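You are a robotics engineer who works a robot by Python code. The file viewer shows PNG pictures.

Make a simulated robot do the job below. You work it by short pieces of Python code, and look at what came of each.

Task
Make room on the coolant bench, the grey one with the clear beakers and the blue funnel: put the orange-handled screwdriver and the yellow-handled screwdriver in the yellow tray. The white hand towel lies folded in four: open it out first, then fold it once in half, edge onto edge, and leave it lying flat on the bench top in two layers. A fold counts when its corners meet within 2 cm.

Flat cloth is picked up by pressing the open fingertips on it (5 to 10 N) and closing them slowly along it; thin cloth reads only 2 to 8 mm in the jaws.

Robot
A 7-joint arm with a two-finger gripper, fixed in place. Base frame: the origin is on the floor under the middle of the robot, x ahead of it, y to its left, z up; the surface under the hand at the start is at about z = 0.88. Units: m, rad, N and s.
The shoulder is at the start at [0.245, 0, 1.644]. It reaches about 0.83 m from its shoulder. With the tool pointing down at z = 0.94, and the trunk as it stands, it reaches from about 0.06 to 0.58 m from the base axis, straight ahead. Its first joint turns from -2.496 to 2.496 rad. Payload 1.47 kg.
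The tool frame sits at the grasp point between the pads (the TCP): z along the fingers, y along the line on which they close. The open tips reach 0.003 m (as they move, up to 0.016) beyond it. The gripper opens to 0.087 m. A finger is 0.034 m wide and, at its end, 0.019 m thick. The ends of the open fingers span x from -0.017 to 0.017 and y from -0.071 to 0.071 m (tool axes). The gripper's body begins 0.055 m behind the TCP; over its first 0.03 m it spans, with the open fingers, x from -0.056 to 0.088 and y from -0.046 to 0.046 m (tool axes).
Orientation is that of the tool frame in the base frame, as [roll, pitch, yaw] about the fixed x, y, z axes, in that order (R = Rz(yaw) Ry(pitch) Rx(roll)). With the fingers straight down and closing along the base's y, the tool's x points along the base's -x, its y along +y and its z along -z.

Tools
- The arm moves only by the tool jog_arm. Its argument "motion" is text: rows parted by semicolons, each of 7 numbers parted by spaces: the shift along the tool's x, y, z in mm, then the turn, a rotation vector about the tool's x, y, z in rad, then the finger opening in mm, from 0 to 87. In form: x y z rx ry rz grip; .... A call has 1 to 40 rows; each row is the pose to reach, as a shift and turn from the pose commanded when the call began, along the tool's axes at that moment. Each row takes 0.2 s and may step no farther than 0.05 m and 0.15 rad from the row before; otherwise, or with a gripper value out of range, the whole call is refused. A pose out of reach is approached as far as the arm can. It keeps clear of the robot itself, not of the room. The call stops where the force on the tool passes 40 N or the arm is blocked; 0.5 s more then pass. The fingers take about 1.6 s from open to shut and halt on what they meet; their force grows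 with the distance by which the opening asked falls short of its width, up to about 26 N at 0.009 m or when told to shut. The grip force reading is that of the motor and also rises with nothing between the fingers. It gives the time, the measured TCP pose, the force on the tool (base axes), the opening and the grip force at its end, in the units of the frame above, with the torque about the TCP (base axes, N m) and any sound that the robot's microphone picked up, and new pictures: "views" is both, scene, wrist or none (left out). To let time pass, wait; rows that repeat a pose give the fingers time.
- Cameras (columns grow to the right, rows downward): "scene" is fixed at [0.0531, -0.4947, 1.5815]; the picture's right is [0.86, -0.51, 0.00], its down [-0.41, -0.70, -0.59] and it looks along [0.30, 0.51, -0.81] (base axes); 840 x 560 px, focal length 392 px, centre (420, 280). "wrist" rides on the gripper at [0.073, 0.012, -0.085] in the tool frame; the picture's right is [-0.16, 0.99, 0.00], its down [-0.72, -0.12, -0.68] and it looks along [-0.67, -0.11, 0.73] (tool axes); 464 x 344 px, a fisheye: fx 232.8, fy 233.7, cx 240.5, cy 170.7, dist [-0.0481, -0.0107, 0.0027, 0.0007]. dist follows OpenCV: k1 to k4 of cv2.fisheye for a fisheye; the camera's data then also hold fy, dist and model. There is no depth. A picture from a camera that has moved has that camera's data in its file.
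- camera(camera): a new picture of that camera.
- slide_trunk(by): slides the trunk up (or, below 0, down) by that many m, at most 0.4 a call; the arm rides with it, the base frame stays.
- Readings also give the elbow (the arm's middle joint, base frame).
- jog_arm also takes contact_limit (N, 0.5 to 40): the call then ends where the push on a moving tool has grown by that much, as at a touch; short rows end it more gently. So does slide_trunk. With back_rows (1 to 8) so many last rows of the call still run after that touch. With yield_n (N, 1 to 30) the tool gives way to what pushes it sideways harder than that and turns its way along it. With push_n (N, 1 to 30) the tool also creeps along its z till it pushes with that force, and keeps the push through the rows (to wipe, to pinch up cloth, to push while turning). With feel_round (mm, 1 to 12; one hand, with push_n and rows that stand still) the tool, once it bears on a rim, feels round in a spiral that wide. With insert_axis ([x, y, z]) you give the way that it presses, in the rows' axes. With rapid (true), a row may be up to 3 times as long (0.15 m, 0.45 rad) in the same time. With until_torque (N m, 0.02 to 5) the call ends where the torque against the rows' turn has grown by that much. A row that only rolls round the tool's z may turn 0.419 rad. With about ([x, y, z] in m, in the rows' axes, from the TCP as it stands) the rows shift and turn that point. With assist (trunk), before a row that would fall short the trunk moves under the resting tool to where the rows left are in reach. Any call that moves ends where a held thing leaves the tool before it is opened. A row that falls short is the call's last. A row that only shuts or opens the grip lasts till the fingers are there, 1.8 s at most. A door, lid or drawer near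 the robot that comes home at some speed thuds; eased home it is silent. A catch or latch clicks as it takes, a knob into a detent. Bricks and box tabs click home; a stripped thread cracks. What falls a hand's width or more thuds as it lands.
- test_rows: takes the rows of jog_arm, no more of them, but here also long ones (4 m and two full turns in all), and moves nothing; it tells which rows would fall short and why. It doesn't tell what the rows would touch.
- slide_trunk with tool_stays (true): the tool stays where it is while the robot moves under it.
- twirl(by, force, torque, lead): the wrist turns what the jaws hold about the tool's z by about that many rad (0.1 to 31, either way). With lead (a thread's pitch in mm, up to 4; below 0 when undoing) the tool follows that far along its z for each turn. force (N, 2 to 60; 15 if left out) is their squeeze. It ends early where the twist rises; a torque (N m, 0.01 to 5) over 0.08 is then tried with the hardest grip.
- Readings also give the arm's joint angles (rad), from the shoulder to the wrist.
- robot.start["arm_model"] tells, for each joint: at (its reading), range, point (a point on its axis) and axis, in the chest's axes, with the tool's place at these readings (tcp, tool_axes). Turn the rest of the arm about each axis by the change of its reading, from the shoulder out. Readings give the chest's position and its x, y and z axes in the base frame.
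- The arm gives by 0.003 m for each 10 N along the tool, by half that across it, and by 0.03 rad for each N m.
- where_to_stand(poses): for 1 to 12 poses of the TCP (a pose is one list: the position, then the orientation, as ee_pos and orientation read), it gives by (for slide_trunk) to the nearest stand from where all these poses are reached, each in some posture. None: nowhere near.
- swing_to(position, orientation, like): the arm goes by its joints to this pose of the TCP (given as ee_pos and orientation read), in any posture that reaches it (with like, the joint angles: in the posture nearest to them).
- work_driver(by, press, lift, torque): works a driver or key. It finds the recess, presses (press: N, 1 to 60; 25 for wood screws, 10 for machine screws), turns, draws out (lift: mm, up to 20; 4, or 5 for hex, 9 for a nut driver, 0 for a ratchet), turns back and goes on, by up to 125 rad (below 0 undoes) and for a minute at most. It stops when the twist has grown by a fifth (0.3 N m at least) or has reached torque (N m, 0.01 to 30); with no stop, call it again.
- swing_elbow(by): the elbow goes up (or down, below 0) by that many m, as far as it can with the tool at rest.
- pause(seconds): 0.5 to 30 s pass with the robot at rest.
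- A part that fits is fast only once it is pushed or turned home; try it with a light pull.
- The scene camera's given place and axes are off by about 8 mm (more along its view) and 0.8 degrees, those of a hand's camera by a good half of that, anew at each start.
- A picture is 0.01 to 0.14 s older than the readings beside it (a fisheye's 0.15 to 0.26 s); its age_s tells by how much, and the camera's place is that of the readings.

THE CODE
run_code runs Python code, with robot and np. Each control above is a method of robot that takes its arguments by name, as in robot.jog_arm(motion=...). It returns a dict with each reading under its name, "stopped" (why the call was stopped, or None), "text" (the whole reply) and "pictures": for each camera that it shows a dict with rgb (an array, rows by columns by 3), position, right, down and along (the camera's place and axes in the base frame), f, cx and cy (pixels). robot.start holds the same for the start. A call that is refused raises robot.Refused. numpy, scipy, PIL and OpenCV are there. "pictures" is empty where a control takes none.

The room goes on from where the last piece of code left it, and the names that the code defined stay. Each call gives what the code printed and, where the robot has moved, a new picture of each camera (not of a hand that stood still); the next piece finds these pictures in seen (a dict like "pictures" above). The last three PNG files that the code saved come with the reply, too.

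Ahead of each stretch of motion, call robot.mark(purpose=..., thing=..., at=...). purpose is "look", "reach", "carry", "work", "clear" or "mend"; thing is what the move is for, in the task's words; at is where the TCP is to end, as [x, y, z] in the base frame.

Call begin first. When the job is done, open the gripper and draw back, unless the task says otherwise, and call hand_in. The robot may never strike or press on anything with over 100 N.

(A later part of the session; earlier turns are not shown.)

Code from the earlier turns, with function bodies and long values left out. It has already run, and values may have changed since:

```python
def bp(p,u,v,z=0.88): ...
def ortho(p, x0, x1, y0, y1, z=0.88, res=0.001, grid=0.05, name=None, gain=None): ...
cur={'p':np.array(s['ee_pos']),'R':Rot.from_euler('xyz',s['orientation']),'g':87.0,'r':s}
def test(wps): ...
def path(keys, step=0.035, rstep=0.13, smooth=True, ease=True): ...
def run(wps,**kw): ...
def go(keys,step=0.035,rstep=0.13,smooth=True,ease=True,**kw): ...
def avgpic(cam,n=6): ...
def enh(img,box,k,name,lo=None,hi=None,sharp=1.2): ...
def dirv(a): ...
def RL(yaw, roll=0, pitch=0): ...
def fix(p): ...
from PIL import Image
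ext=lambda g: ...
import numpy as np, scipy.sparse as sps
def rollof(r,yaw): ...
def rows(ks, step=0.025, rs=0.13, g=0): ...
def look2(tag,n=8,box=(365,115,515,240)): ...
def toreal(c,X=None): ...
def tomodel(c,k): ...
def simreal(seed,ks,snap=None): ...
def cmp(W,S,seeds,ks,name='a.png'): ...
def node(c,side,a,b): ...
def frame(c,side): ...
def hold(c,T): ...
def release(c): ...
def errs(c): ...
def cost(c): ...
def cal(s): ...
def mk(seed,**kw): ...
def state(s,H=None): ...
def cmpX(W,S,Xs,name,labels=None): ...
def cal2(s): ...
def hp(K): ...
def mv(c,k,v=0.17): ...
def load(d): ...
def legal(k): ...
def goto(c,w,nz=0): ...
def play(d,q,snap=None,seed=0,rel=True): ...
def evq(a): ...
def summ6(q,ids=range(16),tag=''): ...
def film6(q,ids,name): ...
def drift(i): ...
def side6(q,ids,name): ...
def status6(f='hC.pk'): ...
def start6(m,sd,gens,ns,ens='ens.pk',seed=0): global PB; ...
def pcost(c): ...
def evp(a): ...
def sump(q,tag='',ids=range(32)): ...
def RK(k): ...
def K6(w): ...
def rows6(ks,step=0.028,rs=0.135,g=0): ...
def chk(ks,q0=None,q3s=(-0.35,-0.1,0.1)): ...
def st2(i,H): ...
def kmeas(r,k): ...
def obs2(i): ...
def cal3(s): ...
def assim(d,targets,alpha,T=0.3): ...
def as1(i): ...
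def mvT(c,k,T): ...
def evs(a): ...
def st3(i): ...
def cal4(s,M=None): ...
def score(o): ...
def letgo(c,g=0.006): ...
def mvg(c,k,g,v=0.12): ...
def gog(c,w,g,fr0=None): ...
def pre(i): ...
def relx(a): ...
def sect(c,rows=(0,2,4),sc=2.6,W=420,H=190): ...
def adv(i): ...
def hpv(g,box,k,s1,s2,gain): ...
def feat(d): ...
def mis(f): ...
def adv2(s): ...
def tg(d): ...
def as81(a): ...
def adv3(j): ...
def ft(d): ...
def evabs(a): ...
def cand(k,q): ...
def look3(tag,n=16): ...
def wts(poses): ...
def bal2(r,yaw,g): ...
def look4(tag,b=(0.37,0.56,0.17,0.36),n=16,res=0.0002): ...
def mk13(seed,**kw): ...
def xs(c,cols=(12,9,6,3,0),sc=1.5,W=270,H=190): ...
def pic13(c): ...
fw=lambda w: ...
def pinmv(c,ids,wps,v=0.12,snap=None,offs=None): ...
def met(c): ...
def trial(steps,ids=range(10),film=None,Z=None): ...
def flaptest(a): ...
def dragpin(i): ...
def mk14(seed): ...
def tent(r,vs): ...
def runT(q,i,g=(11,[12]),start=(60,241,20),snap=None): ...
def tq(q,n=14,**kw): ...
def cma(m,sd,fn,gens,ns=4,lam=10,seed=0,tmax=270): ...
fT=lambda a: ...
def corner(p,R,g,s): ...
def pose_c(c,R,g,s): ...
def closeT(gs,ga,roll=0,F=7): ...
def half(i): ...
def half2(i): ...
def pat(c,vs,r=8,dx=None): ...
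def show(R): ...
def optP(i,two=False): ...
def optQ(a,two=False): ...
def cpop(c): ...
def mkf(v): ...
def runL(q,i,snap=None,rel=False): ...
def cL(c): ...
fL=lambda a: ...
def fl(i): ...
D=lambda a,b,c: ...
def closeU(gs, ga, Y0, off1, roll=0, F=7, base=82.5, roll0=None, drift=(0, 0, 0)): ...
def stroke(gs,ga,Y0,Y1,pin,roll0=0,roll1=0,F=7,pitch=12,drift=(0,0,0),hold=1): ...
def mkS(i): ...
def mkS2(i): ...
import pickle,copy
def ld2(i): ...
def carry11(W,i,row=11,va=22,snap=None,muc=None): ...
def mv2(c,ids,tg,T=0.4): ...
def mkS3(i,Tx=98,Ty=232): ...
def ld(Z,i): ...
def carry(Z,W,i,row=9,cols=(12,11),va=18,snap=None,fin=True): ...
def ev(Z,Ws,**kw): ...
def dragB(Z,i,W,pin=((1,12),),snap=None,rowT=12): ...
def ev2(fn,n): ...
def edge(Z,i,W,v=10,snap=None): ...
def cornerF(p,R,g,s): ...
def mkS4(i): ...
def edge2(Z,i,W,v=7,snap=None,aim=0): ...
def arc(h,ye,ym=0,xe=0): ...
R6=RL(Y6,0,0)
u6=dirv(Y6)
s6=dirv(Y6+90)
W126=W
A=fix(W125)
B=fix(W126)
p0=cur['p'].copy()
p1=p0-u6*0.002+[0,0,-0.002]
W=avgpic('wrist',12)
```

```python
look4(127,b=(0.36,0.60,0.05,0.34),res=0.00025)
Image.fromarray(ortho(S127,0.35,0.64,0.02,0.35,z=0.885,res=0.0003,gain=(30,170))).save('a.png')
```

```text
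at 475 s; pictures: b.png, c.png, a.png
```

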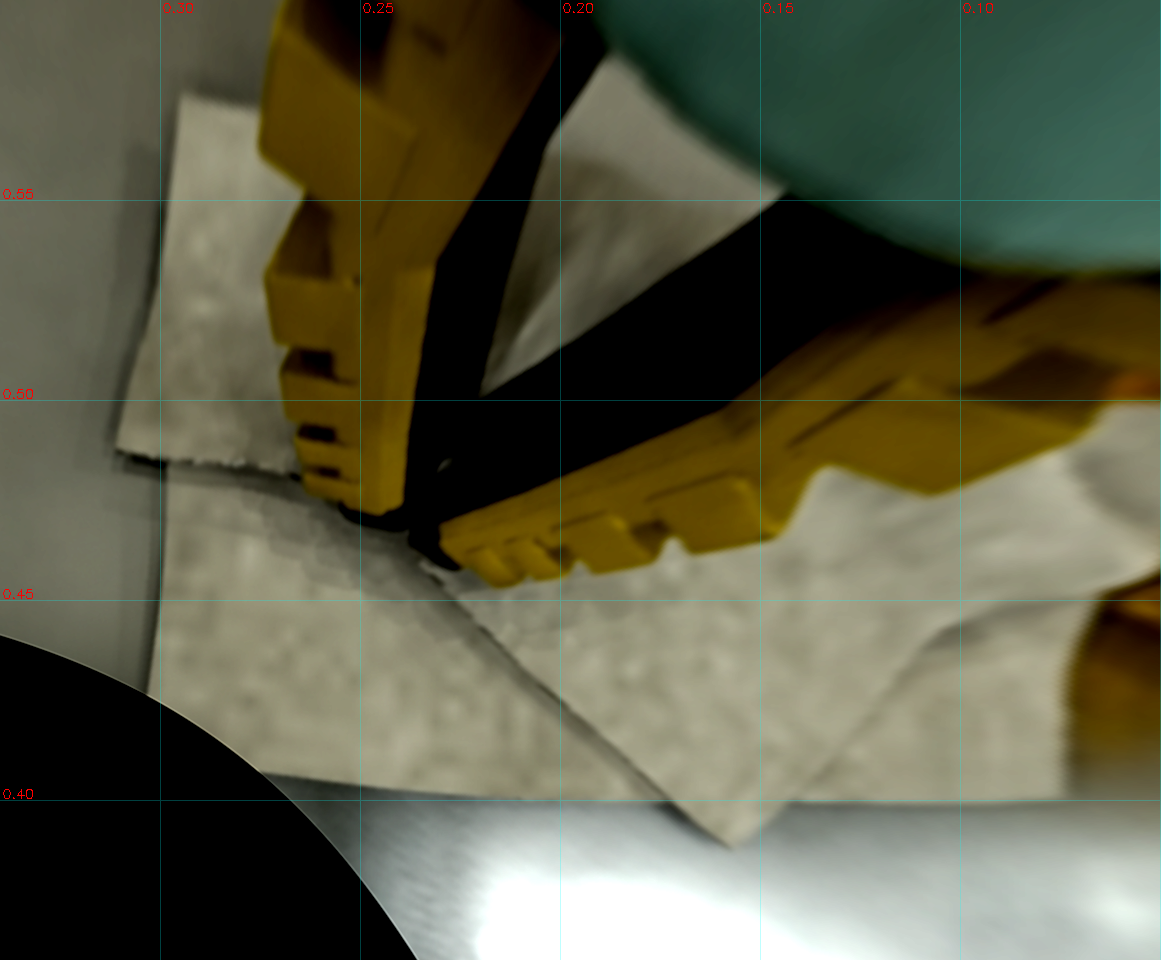

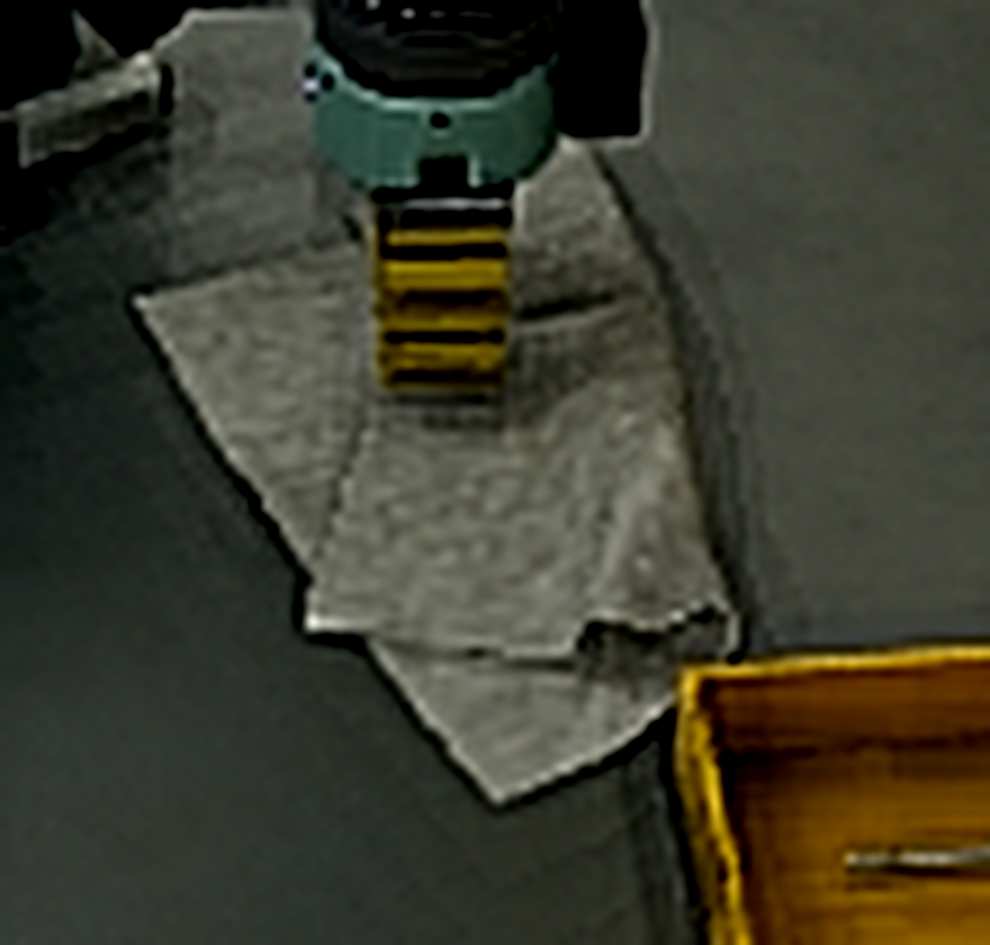

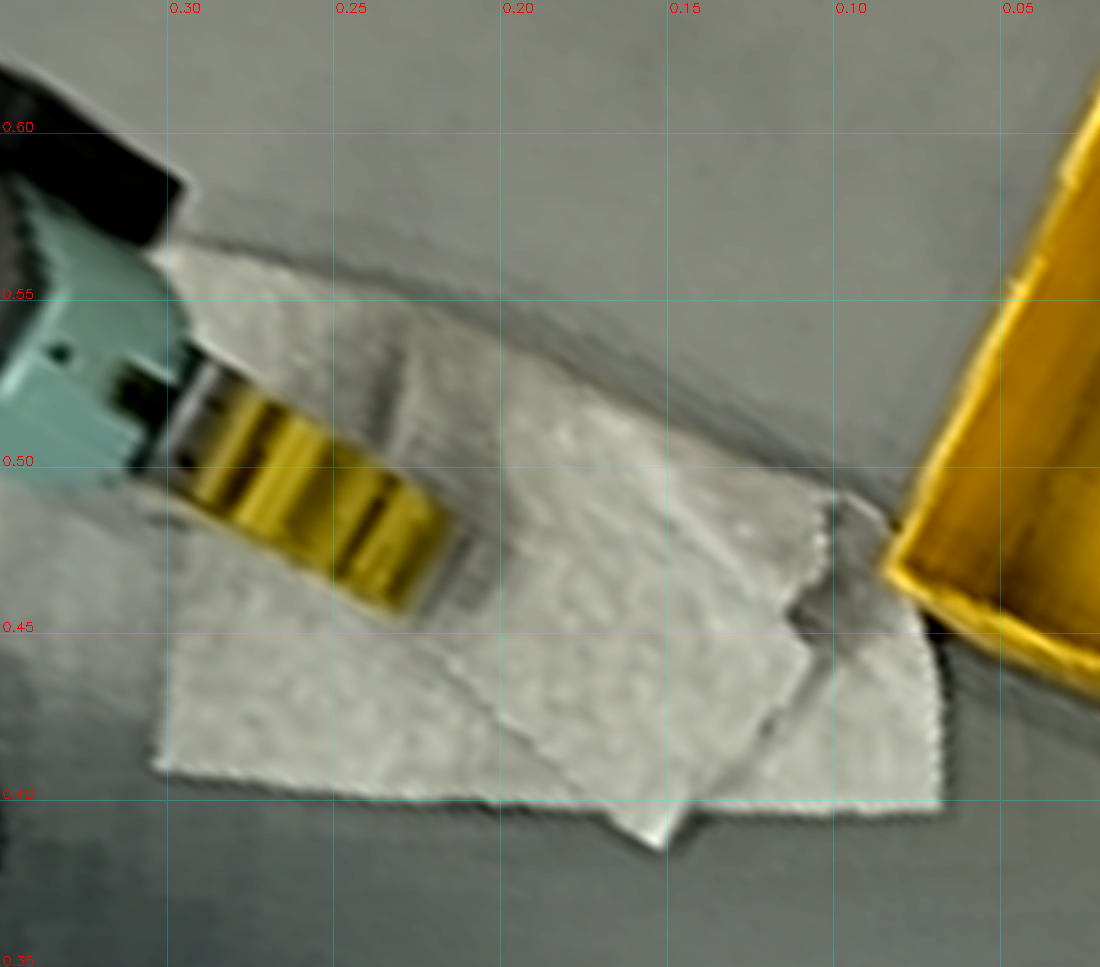

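```python
def mkS5(i):
    c=ld2(i);c.muc=[0.8,1.0,1.1][(i//2)%3];c.mu=0.35;c.kb=c.kb*[0.4,0.7][i%2];X=c.x.reshape(13,13,3).copy();dm=c.damp;c.damp=10
    base=[(0,0),(0,12),(3,0),(3,12),(0,6),(3,6)];B=[X[a,b].copy() for a,b in base]
    mv2(c,base+[(12,12),(12,0),(12,7),(8,12)],B+[fw((84,252,2)),fw((-8,66,2)),fw((52,180,14)),fw((158,238,4))],0.5)
    mv2(c,base+[(12,12),(12,0),(12,7),(11,7),(8,12),(6,0)],B+[fw((79,240,3)),fw((-15,83,2)),fw((64,168,21)),fw((82,159,19)),fw((158,238,4)),fw((92,14,18))],0.5)
    mv2(c,base+[(12,7),(11,7),(12,6),(12,8)],B+[fw((64,168,21)),fw((82,159,19)),fw((60,161,3)),fw((68,175,3))],0.3);c.damp=dm;return c
cs=[mkS5(i) for i in range(6)]
for c in cs: print(met(c))
Z5=[pickle.dumps(c.__dict__) for c in cs]
def edge3(W,i,snap=None,v=7,noise=1):
    c=ld(Z5,i);rs=np.random.RandomState(i+3);ids=[(12,v),(11,v),(12,v-1),(12,v+1)]
    def tg(w):
        a=np.radians(w[3]);b=np.radians(w[4]);u=np.array([np.cos(a)*np.cos(b),np.sin(a)*np.cos(b),-np.sin(b)]);s=np.array([-np.sin(a),np.cos(a),0]);d=np.cross(s,u);d*=-np.sign(d[2])
        t=np.array([fw(np.array(w[:3])+u*19.83*(12-r)+s*10*(vv-v)+d*17.1*abs(vv-v)) for r,vv in ids]);t[:,2]=np.maximum(t[:,2],0.003);return t
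    W=np.array(W,float);W[:,:3]+=noise*rs.randn(3)*[2,2,1];W[:,2]=np.maximum(W[:,2],21)
    for w in W:
        t=tg(w);mv2(c,ids,t,0.1+np.linalg.norm(t[0]-c.x[12*13+v])/0.14);snap and snap(c)
    c.P=np.array([],int);c.run(0.35);snap and snap(c);return c
def q2W(q):
    q=np.reshape(q,(-1,4));return [(a,b,c_,d,np.clip((c_-22)*0.6,0,25)) for a,b,c_,d in q]
def cost5(a):
    c=edge3(q2W(a[0]),a[1]);m=met(c);return np.hypot(m[0],m[1])+1.2*np.hypot(m[2],m[3])+0.4*abs(m[9])+0.6*max(0,m[10]-20)+0.1*np.sum(119-m[4:9].clip(0,119))
q0=[(60,160,48,-15),(35,145,55,-5),(10,138,40,0),(0,142,23,0)]
Image.fromarray(np.hstack([pic13(c) for c in cs])).save('a.png')
m5,C5=cma(q0,[(14,14,12,12),(14,14,12,12),(12,14,10,12),(6,8,2,8)],cost5,9,ns=3,lam=9,tmax=230)
ev2(lambda k,i:edge3(q2W([q0,m5][k]),i),2)
```

```text
[ -3  71  78 -16 119 119 119 119  94  60  27]
[ -6  63  86 -14 119 119 119 118  95  61  29]
[ -3  71  85 -15 119 119 119 119  93  60  27]
[ -4  70  79 -16 119 119 119 119  94  60  27]
[ -3  62  83 -11 119 119 119 117  95  61  28]
[ -5  71  84 -15 119 119 119 118  90  60  26]
0 78 50 [ 64 166  47 -18  43 151  57  -5  12 142  40   2   2 145  24  -2]
1 77 47 [ 57 167  47  -9  40 153  57 -11  23 145  38  -4   3 140  24  -5]
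2 75 43 [ 57 169  50  -8  42 151  54  -1  20 146  39   4   0 142  25  -6]
3 79 39 [ 56 175  48 -10  44 153  50  -1  23 150  36  12   2 134  25  -7]
4 49 15 [ 61 176  51 -10  31 149  41   1  27 138  37  10   0 133  25  -7]
5 70 28 [ 71 185  50 -12  33 151  32   5  30 143  37   1   1 131  23  -9]
6 66 31 [ 75 186  50 -12  36 152  35   2  23 139  38   1  -2 130  23  -8]
7 77 30 [ 82 188  40 -13  38 147  41   2  23 142  39   9  -5 125  24  -6]
0 Tx [ 0  0  0  2  1 14] Ty 1.0 R -15.0 27.0 r6 [ 91 105  82  84 110  96] mid [8 1 2 4 5 7] z [21 19 29 23 20 23] L -7.0
1 Tx [-34 -11  -8  -7   6   0] Ty 18.0 R -12.0 28.0 r6 [ 80  99 100  88  91 110] mid [-1  0  1  1 14  3] z [31 21 22 22 32 19] L -15.0
at 475 s; pictures: a.png
```

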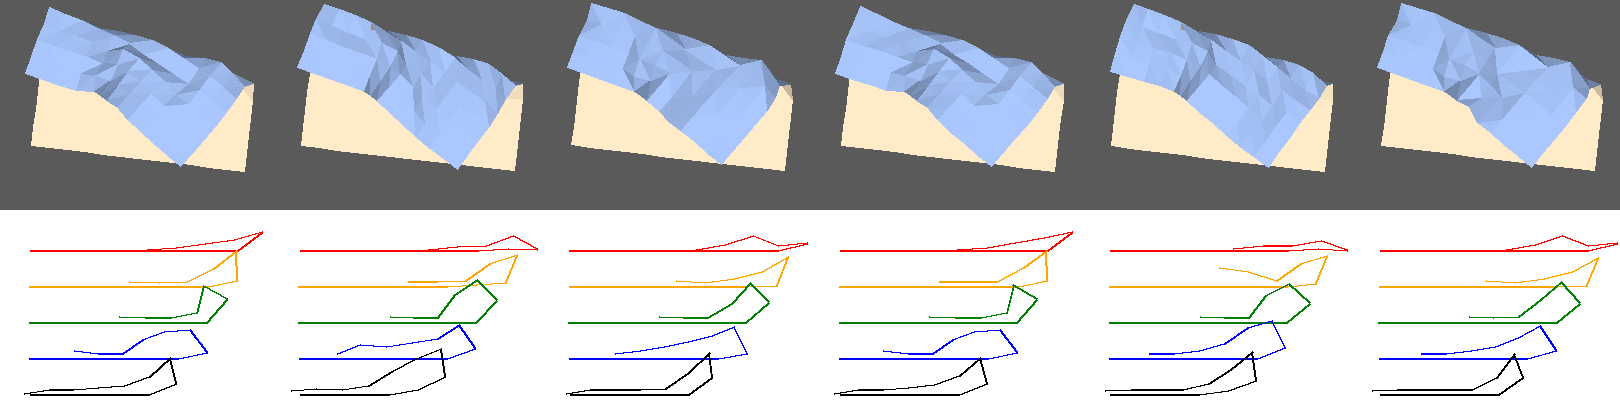

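```python
N0=np.array([0.400,0.074,0]);exN=dirv(-2.7);eyN=dirv(87.3)
def Q(a,b,h,yaw,pitch=0):
    Y=yaw-2.7;return (N0+exN*a/1000+eyN*b/1000+dirv(Y)*0.003+[0,0,0.8832+h/1000],RL(Y,0,pitch),0)
off=cur['p']-np.array(cur['r']['ee_pos']);print(off,Q(64,170,21,-24.3)[0])
def QQ(*a):
    p,R,g=Q(*a);return (p+off,R,g)
full=[QQ(63,167,34,-21,-3),QQ(58,160,48,-15,-8),QQ(35,146,55,-5,-12),QQ(10,139,40,0,-6),QQ(0,142,24,0,0)]
print(test(path(full,step=0.014)))
robot.mark(purpose='work',thing='white hand towel',at=[round(float(v),3) for v in full[-1][0]])
r=go(full[:3],step=0.014)
look4(128,b=(0.34,0.60,0.05,0.34),res=0.00025)
Image.fromarray(ortho(S128,0.33,0.62,0.02,0.35,z=0.885,res=0.0003,gain=(30,170))).save('a.png')
```

```text
[0.00113907 0.00016602 0.0018    ] [0.47461007 0.23943449 0.9042    ]
every row is in reach
{'stopped': None, 'time': 477.0, 'ee_pos': [0.4466, 0.2169, 0.9377], 'orientation': [3.141, -0.21, 3.011], 'wrist_force': [0.2, 0.2, -0.5], 'opening': 0.0002, 'gripper_force': 21.0, 'elbow': [0.4711, 0.122, 1.2778], 'joint angles': [0.33, 0.398, -0.595, -0.204, -0.255, -0.248, 1.185], 'chest position': [-0.0004, 0.0001, 1.4603]}
['ft_torque: [0.01, 0.03, -0.03]', "joints allow a turn about the tool's z of: [2.094, -4.189]"]
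at 477 s; pictures: scene, wrist, b.png, c.png, a.png
```

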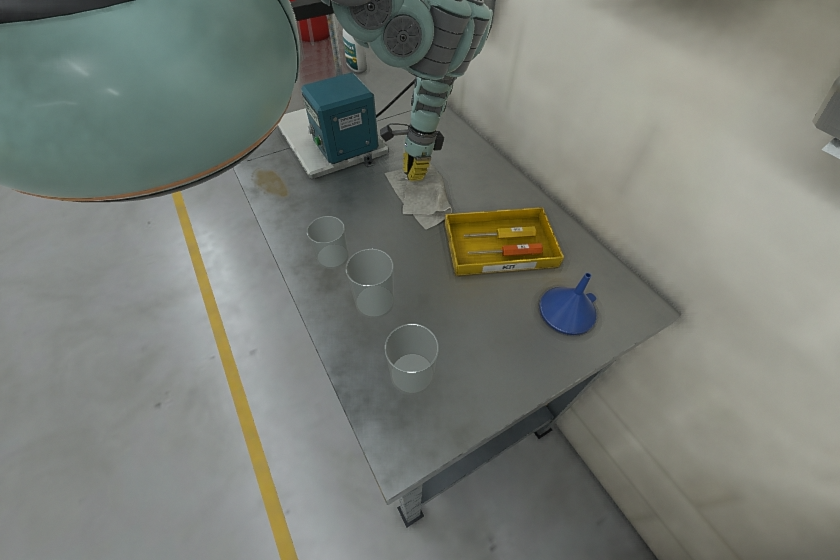

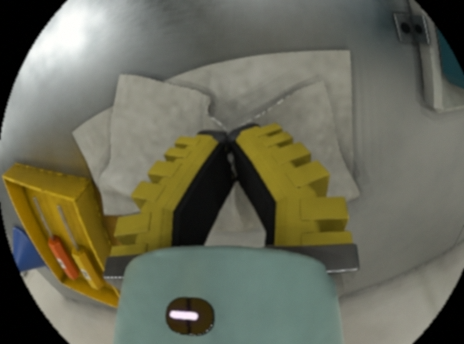

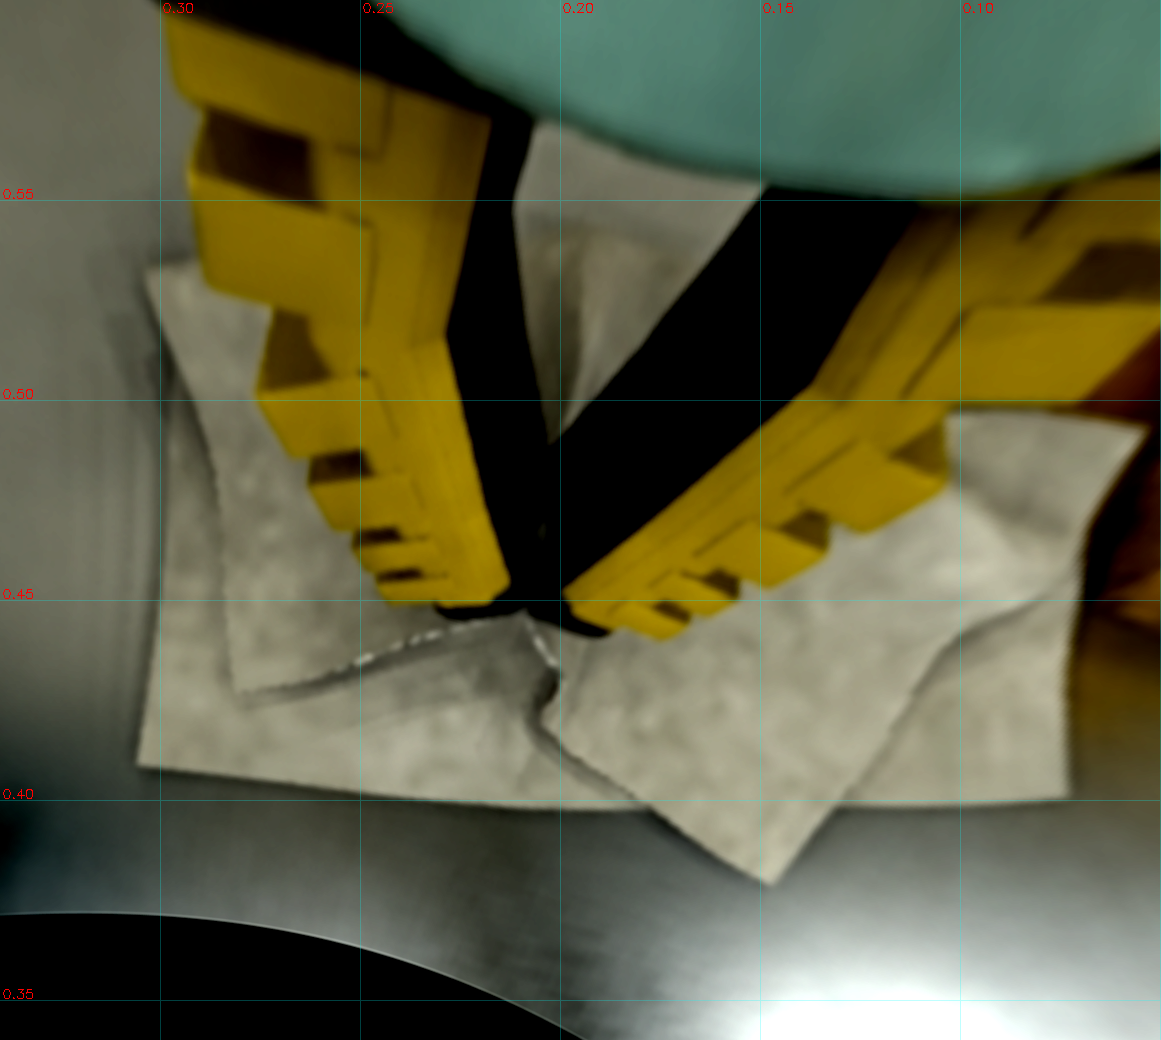

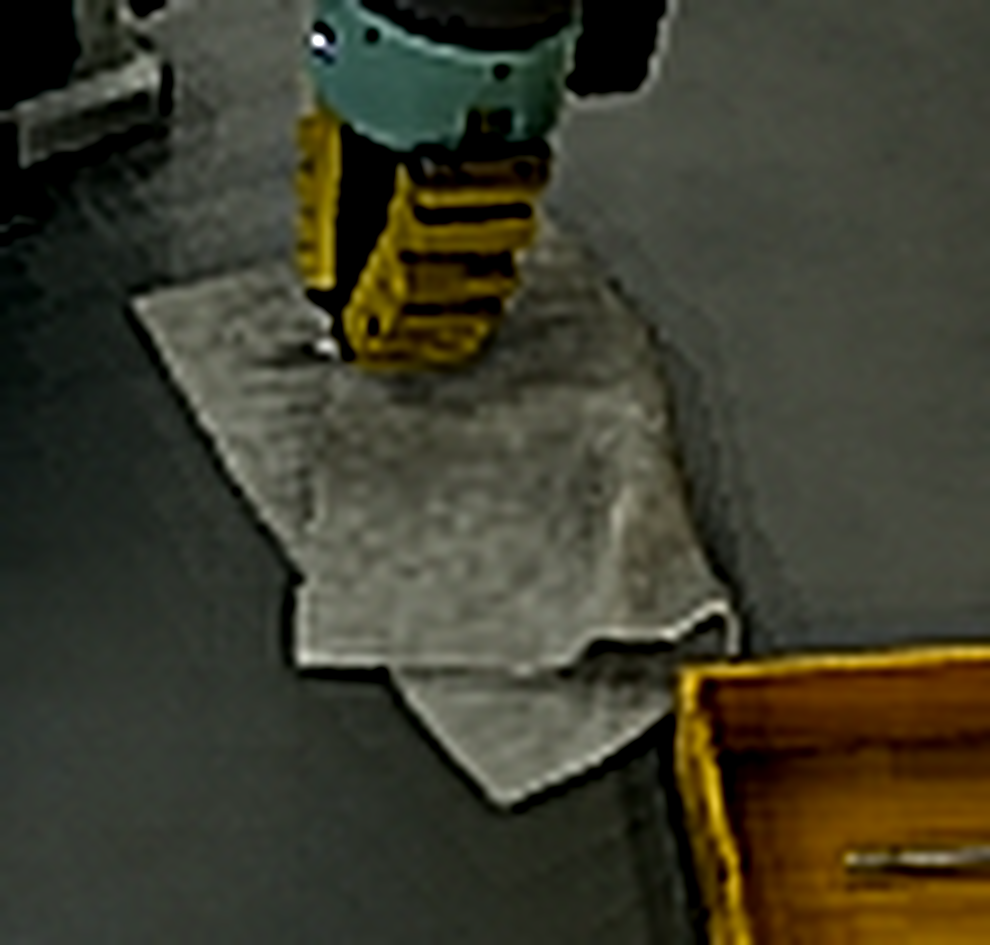

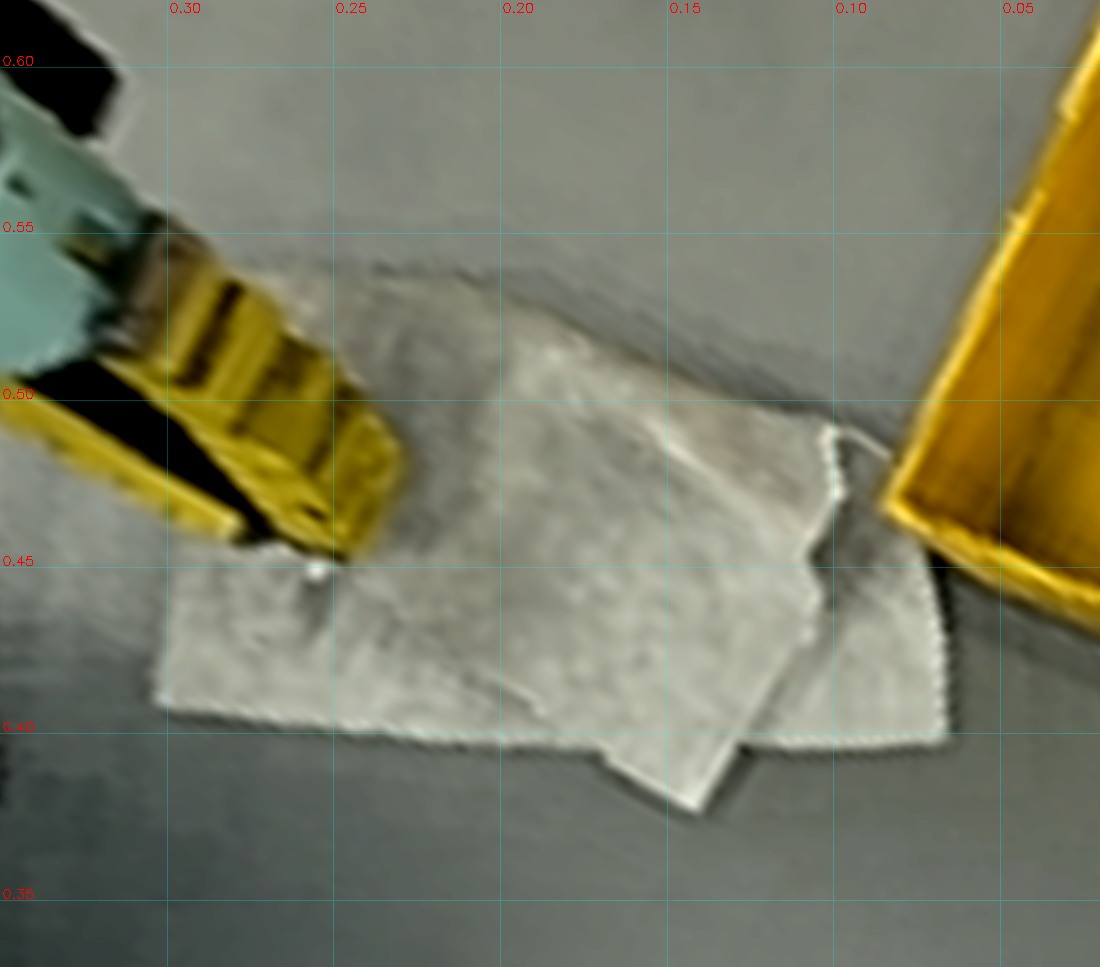

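```python
r=go([QQ(22,149,48,-3,-9),QQ(10,152,38,0,-5),QQ(4,153,31,0,-2)],step=0.010)
look4(129,b=(0.34,0.60,0.05,0.34),res=0.00025)
Image.fromarray(ortho(S129,0.33,0.62,0.02,0.35,z=0.885,res=0.0003,gain=(30,170))).save('a.png')
```

```text
{'stopped': None, 'time': 478.7, 'ee_pos': [0.4149, 0.2282, 0.9141], 'orientation': [3.136, -0.035, 3.094], 'wrist_force': [-0.4, -1.1, 0.2], 'opening': 0.0002, 'gripper_force': 20.9, 'elbow': [0.4335, 0.1749, 1.2751], 'joint angles': [-0.042, 0.445, -0.552, -0.295, -0.548, -0.112, 1.705], 'chest position': [-0.0005, 0.0001, 1.4603]}
['ft_torque: [0.02, -0.03, 0.0]', "joints allow a turn about the tool's z of: [1.222, -4.712]"]
at 483 s; pictures: scene, wrist, b.png, c.png, a.png
```

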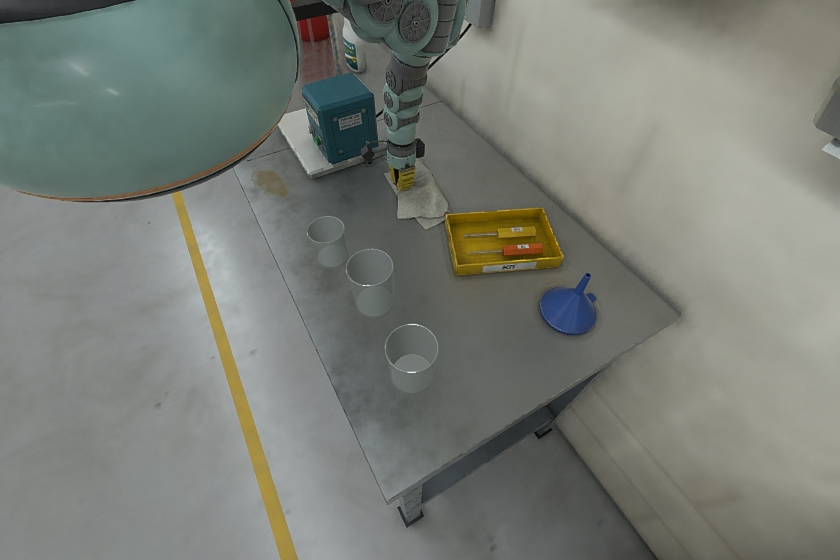

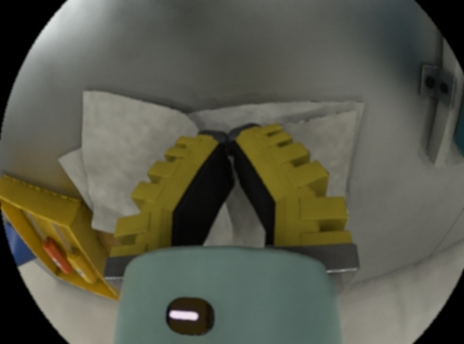

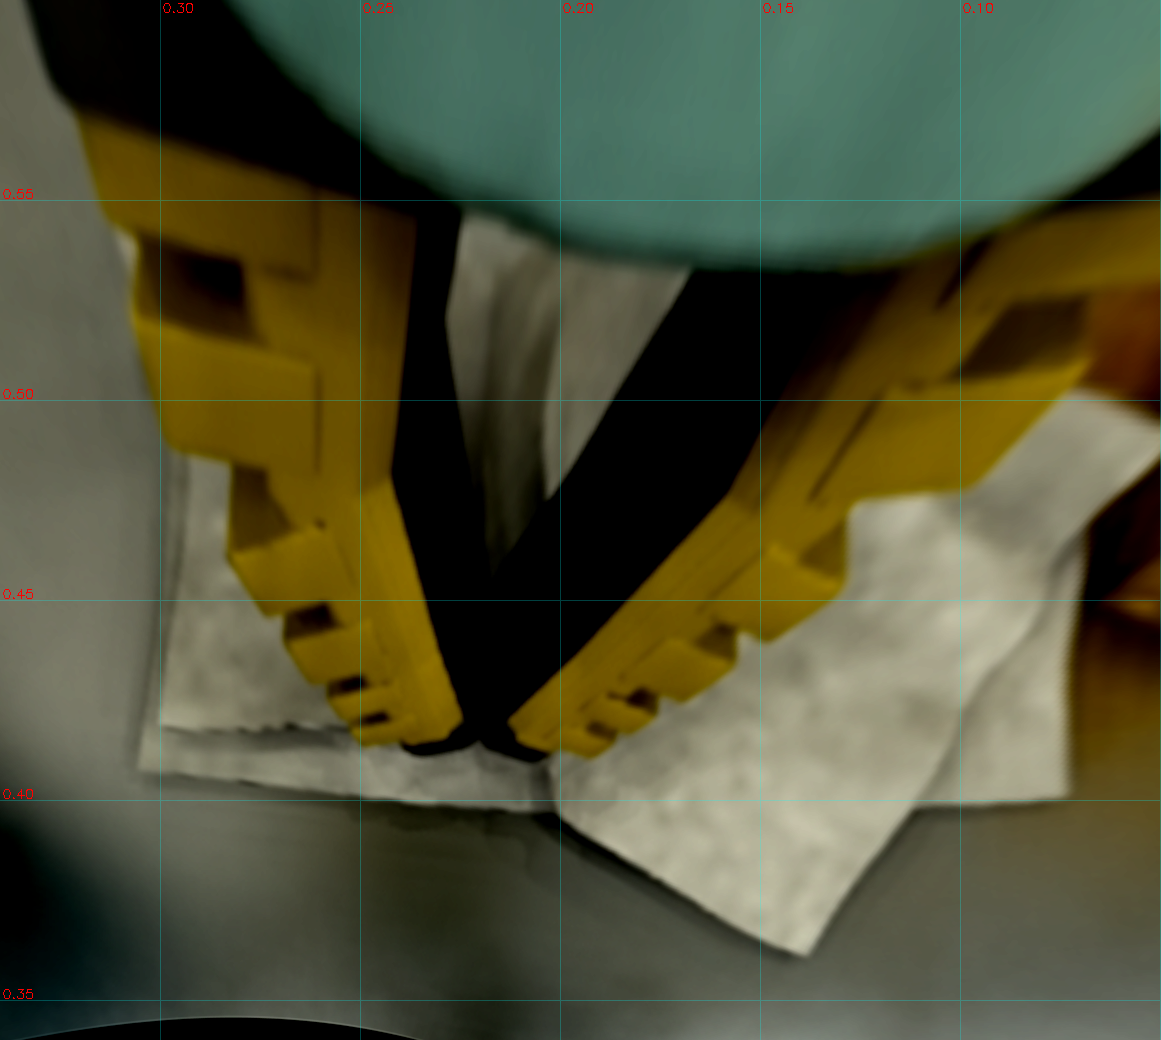

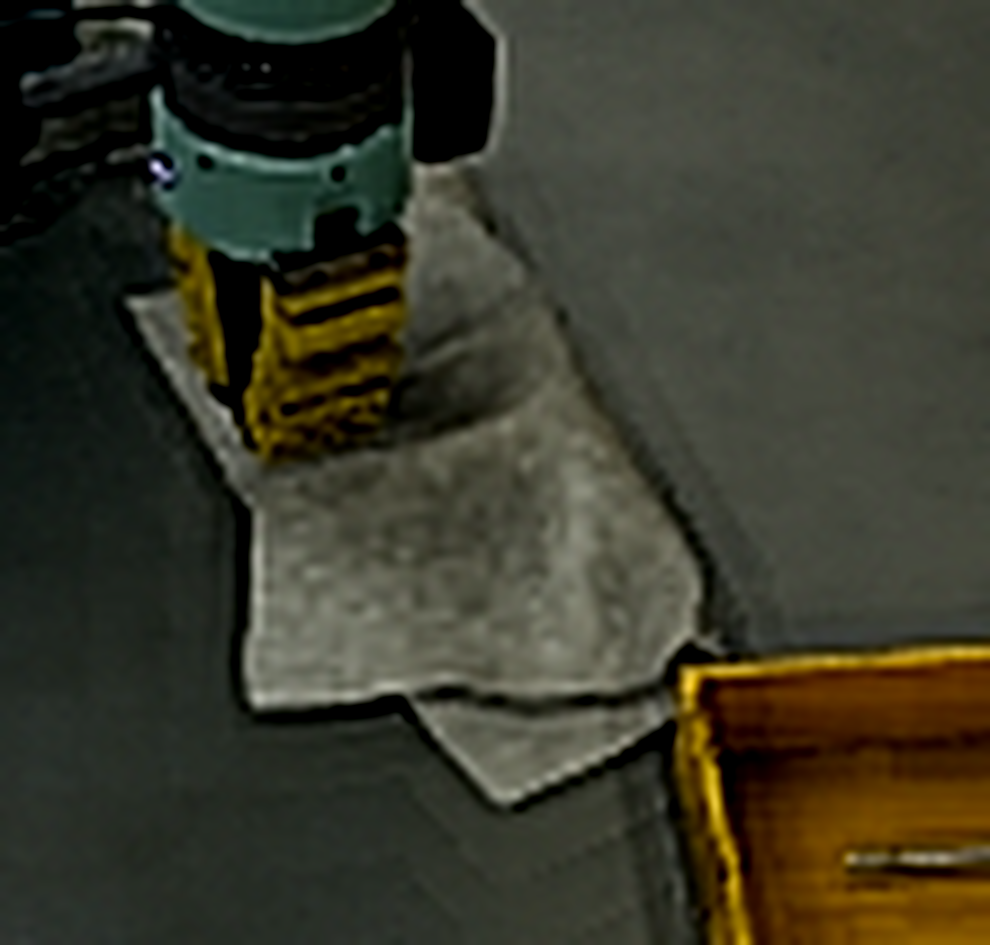

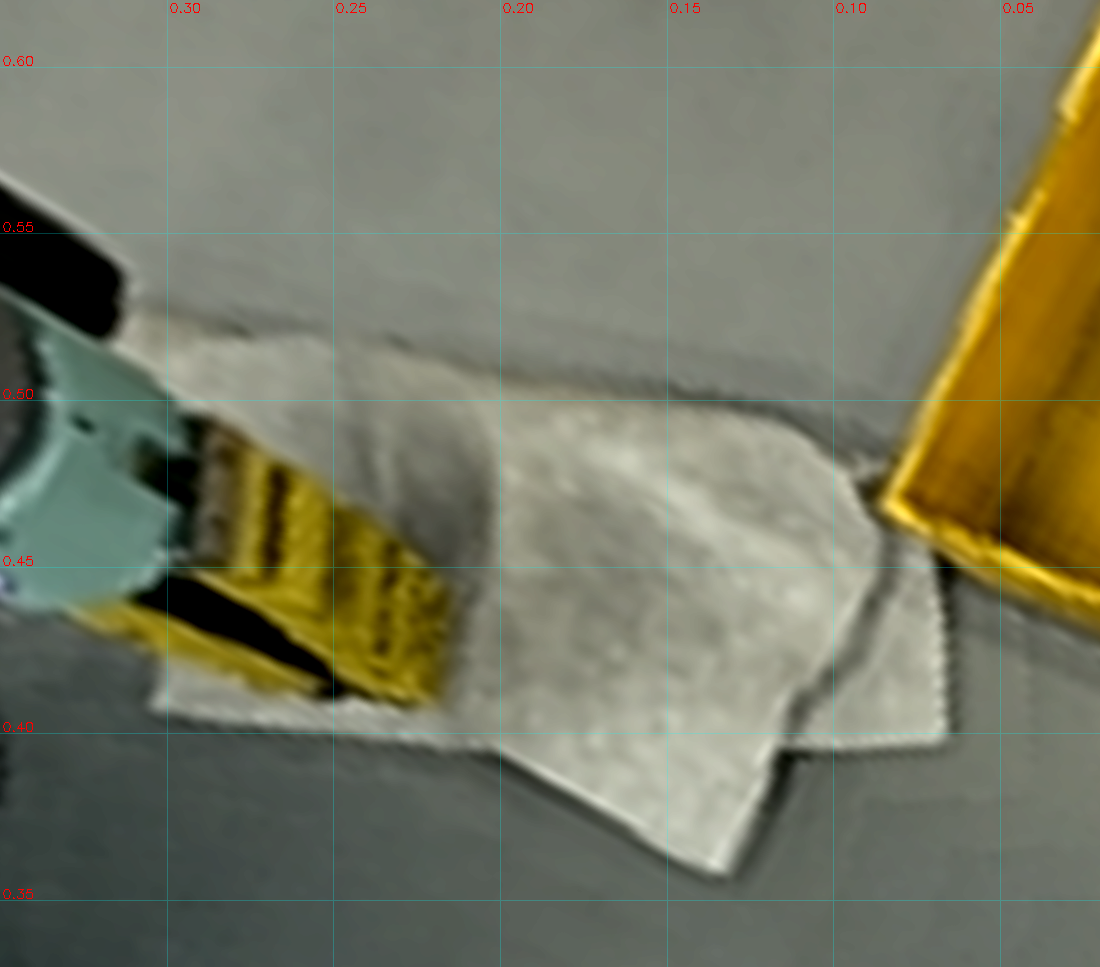

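```python
robot.mark(purpose='work',thing='white hand towel',at=[0.414,0.203,0.908])
p0=cur['p'].copy();Rr=RL(-2.7,0,0);sl=dirv(87.3)
w=[(p0+[0,0,-0.003],Rr,0),(p0+[0,0,-0.006],Rr,5)]
prev=5
for g in (10,16,22,28,34,40,46,46):
    w.append((p0-sl*0.515*prev/1000+[0,0,-0.006+ext(prev)-ext(5)],Rr,g));prev=g
r=run(w)
look4(130,b=(0.34,0.60,0.05,0.34),res=0.00025)
Image.fromarray(ortho(S130,0.33,0.62,0.02,0.35,z=0.885,res=0.0003,gain=(30,170))).save('a.png')
```

```text
{'stopped': None, 'time': 485.2, 'ee_pos': [0.4136, 0.2011, 0.9055], 'orientation': [3.14, -0.002, 3.096], 'wrist_force': [0.5, -0.9, 0.3], 'opening': 0.0477, 'gripper_force': 4.1, 'elbow': [0.4328, 0.1395, 1.2677], 'joint angles': [0.23, 0.396, -0.623, -0.29, -0.934, -0.152, 1.916], 'chest position': [-0.0004, 0.0001, 1.4607]}
['ft_torque: [0.05, 0.02, -0.01]', "joints allow a turn about the tool's z of: [1.047, -4.887]"]
at 485 s; pictures: scene, wrist, b.png, c.png, a.png
```

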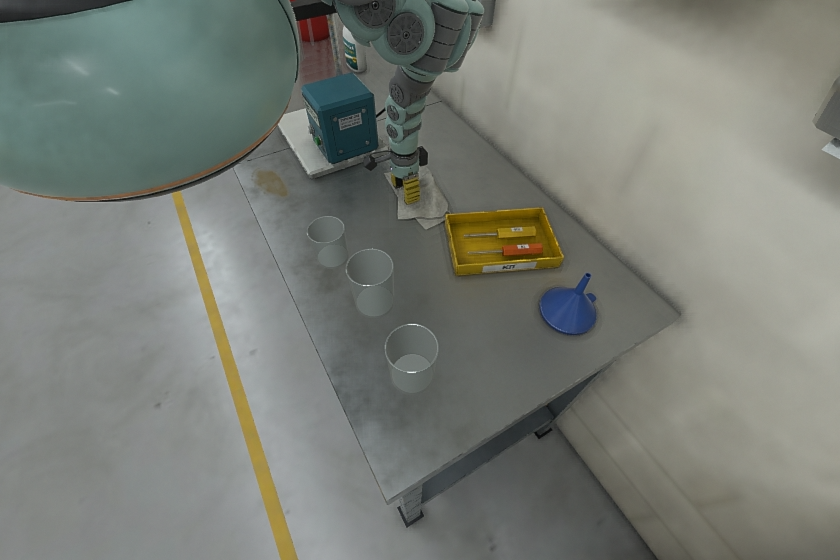

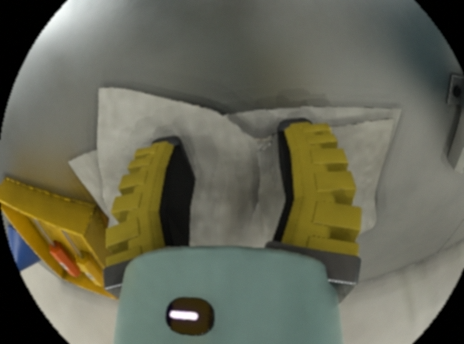

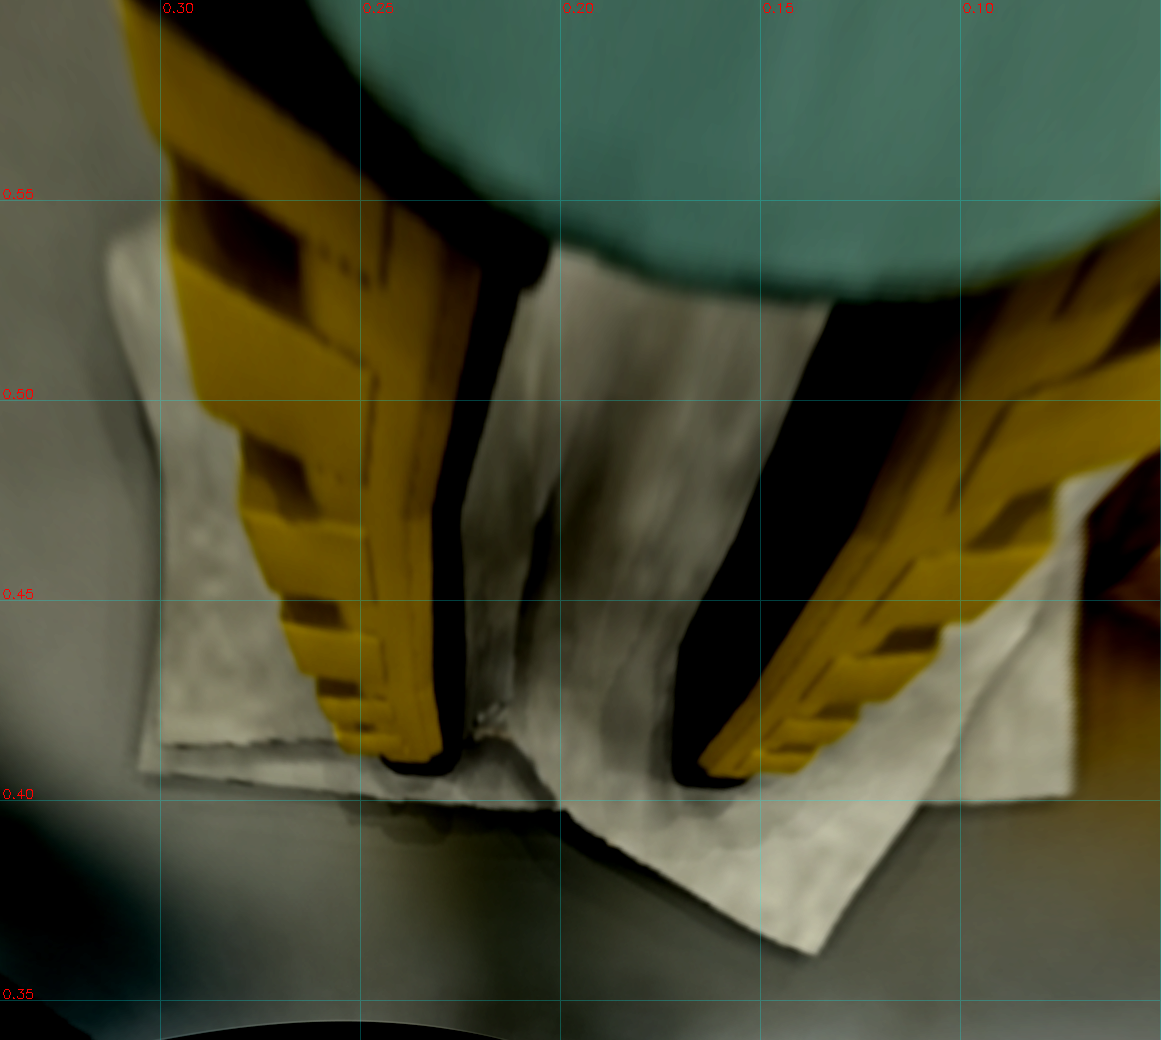

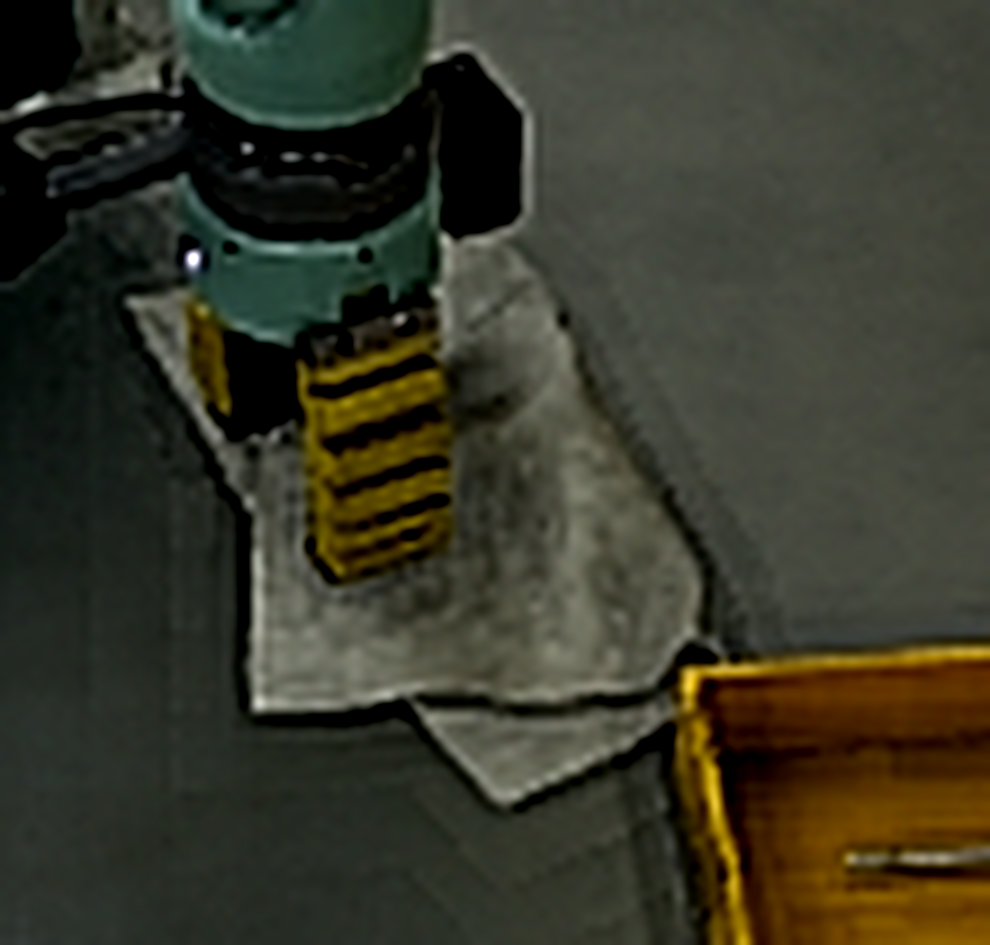

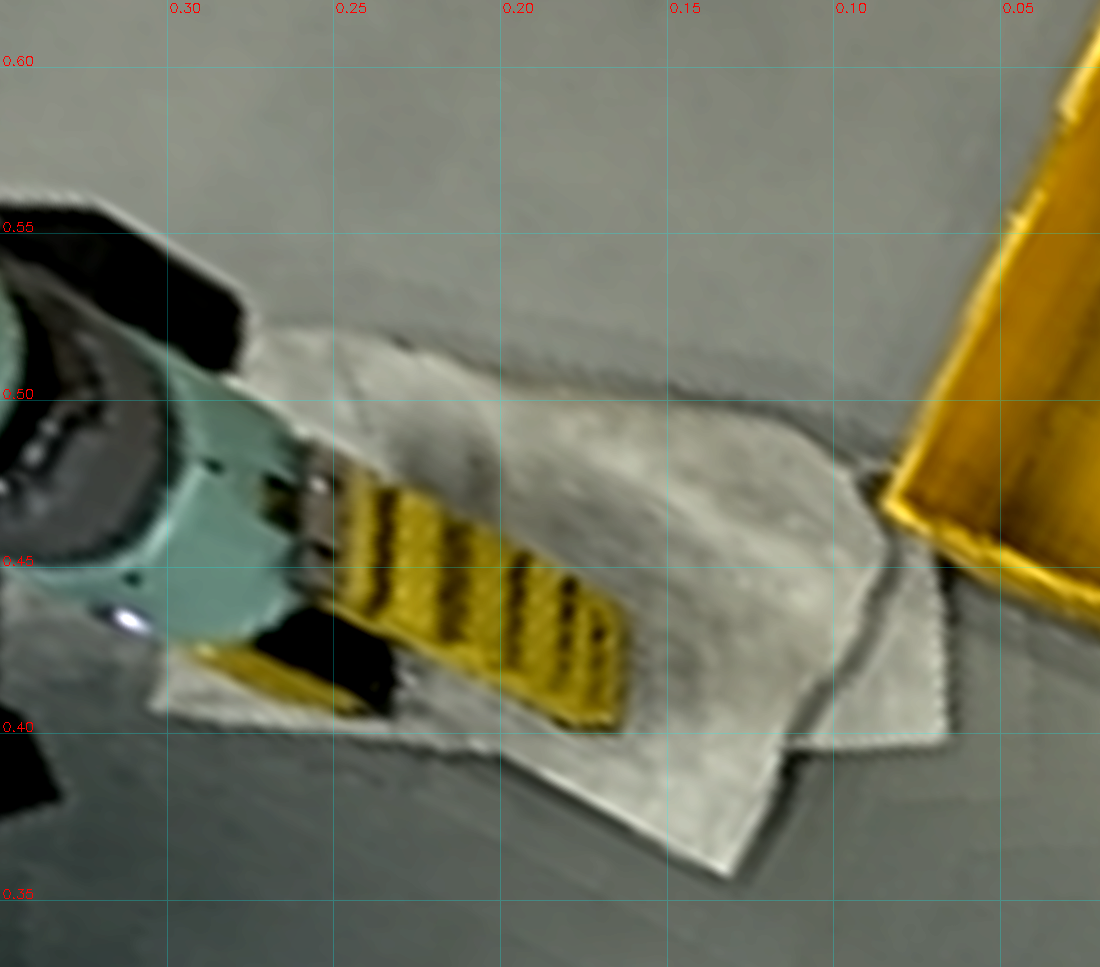

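```python
robot.mark(purpose='work',thing='white hand towel',at=[0.412,0.184,0.891])
p0=cur['p'].copy()
r=run([(p0+[0,0,-d],Rr,46) for d in (0.003,0.006,0.009,0.012,0.015)],contact_limit=3.5)
print(bal2(r,-2.7,46))
r=run([(cur['p'],Rr,46)]*2,push_n=5.5);print(bal2(r,-2.7,46),rollof(r,-2.7))
cur['R']=Rr
r=stroke([50,54,58,62,66,70,74,78],46,-2.7,-2.7,1,0,0,F=5.5,pitch=0)
look4(131,b=(0.34,0.60,0.05,0.34),res=0.00025)
Image.fromarray(ortho(S131,0.33,0.62,0.02,0.35,z=0.885,res=0.0003,gain=(30,170))).save('a.png')
```

```text
{'stopped': "stopped in row 4: the force on the tool changed by as much as was asked; the commanded pose now lies on the row's line, as far along as the tool got", 'time': 486.5, 'ee_pos': [0.4131, 0.2019, 0.8986], 'orientation': [3.14, -0.002, 3.096], 'wrist_force': [-1.1, 0.6, 1.2], 'opening': 0.0479, 'gripper_force': 4.4, 'elbow': [0.4351, 0.1408, 1.2552], 'joint angles': [0.215, 0.386, -0.595, -0.284, -0.984, -0.155, 1.922], 'chest position': [-0.0004, 0.0001, 1.4607]}
['ft_torque: [0.02, 0.01, -0.01]', "joints allow a turn about the tool's z of: [1.222, -4.887]", "stopped in row 4: the force on the tool changed by as much as was asked; the commanded pose now lies on the row's line, as far along as the tool got"]
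(np.float64(1.2), np.float64(9.9), np.float64(0.5), 'half span', 36.9)
{'stopped': None, 'time': 487.1, 'ee_pos': [0.4132, 0.202, 0.8981], 'orientation': [3.14, -0.002, 3.096], 'wrist_force': [-0.7, -0.1, 6.9], 'opening': 0.0485, 'gripper_force': 5.1, 'elbow': [0.4328, 0.1412, 1.2569], 'joint angles': [0.213, 0.384, -0.593, -0.284, -0.991, -0.155, 1.922], 'chest position': [-0.0002, 0.0002, 1.4608]}
['ft_torque: [-0.05, 0.03, -0.04]', "joints allow a turn about the tool's z of: [1.222, -4.887]"]
(np.float64(6.9), np.float64(-7.2), np.float64(-0.1), 'half span', 36.9) (np.float64(0.09107671702808993), np.float64(-0.11473093171534123))
{'stopped': None, 'time': 489.4, 'ee_pos': [0.4138, 0.1855, 0.8909], 'orientation': [3.137, 0.0, 3.1], 'wrist_force': [-0.1, 1.2, 6.8], 'opening': 0.0796, 'gripper_force': 3.8, 'elbow': [0.4391, 0.1269, 1.2479], 'joint angles': [0.278, 0.374, -0.585, -0.295, -1.147, -0.152, 1.997], 'chest position': [-0.0002, 0.0003, 1.4608]}
['ft_torque: [-0.06, -0.01, 0.0]', "joints allow a turn about the tool's z of: [1.396, -4.887]"]
(np.float64(6.8), np.float64(-9.8), np.float64(1.2), 'half span', 53.4) (np.float64(0.263134717119001), np.float64(-0.0014554751197474651))
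at 489 s; pictures: scene, wrist, b.png, c.png, a.png
```

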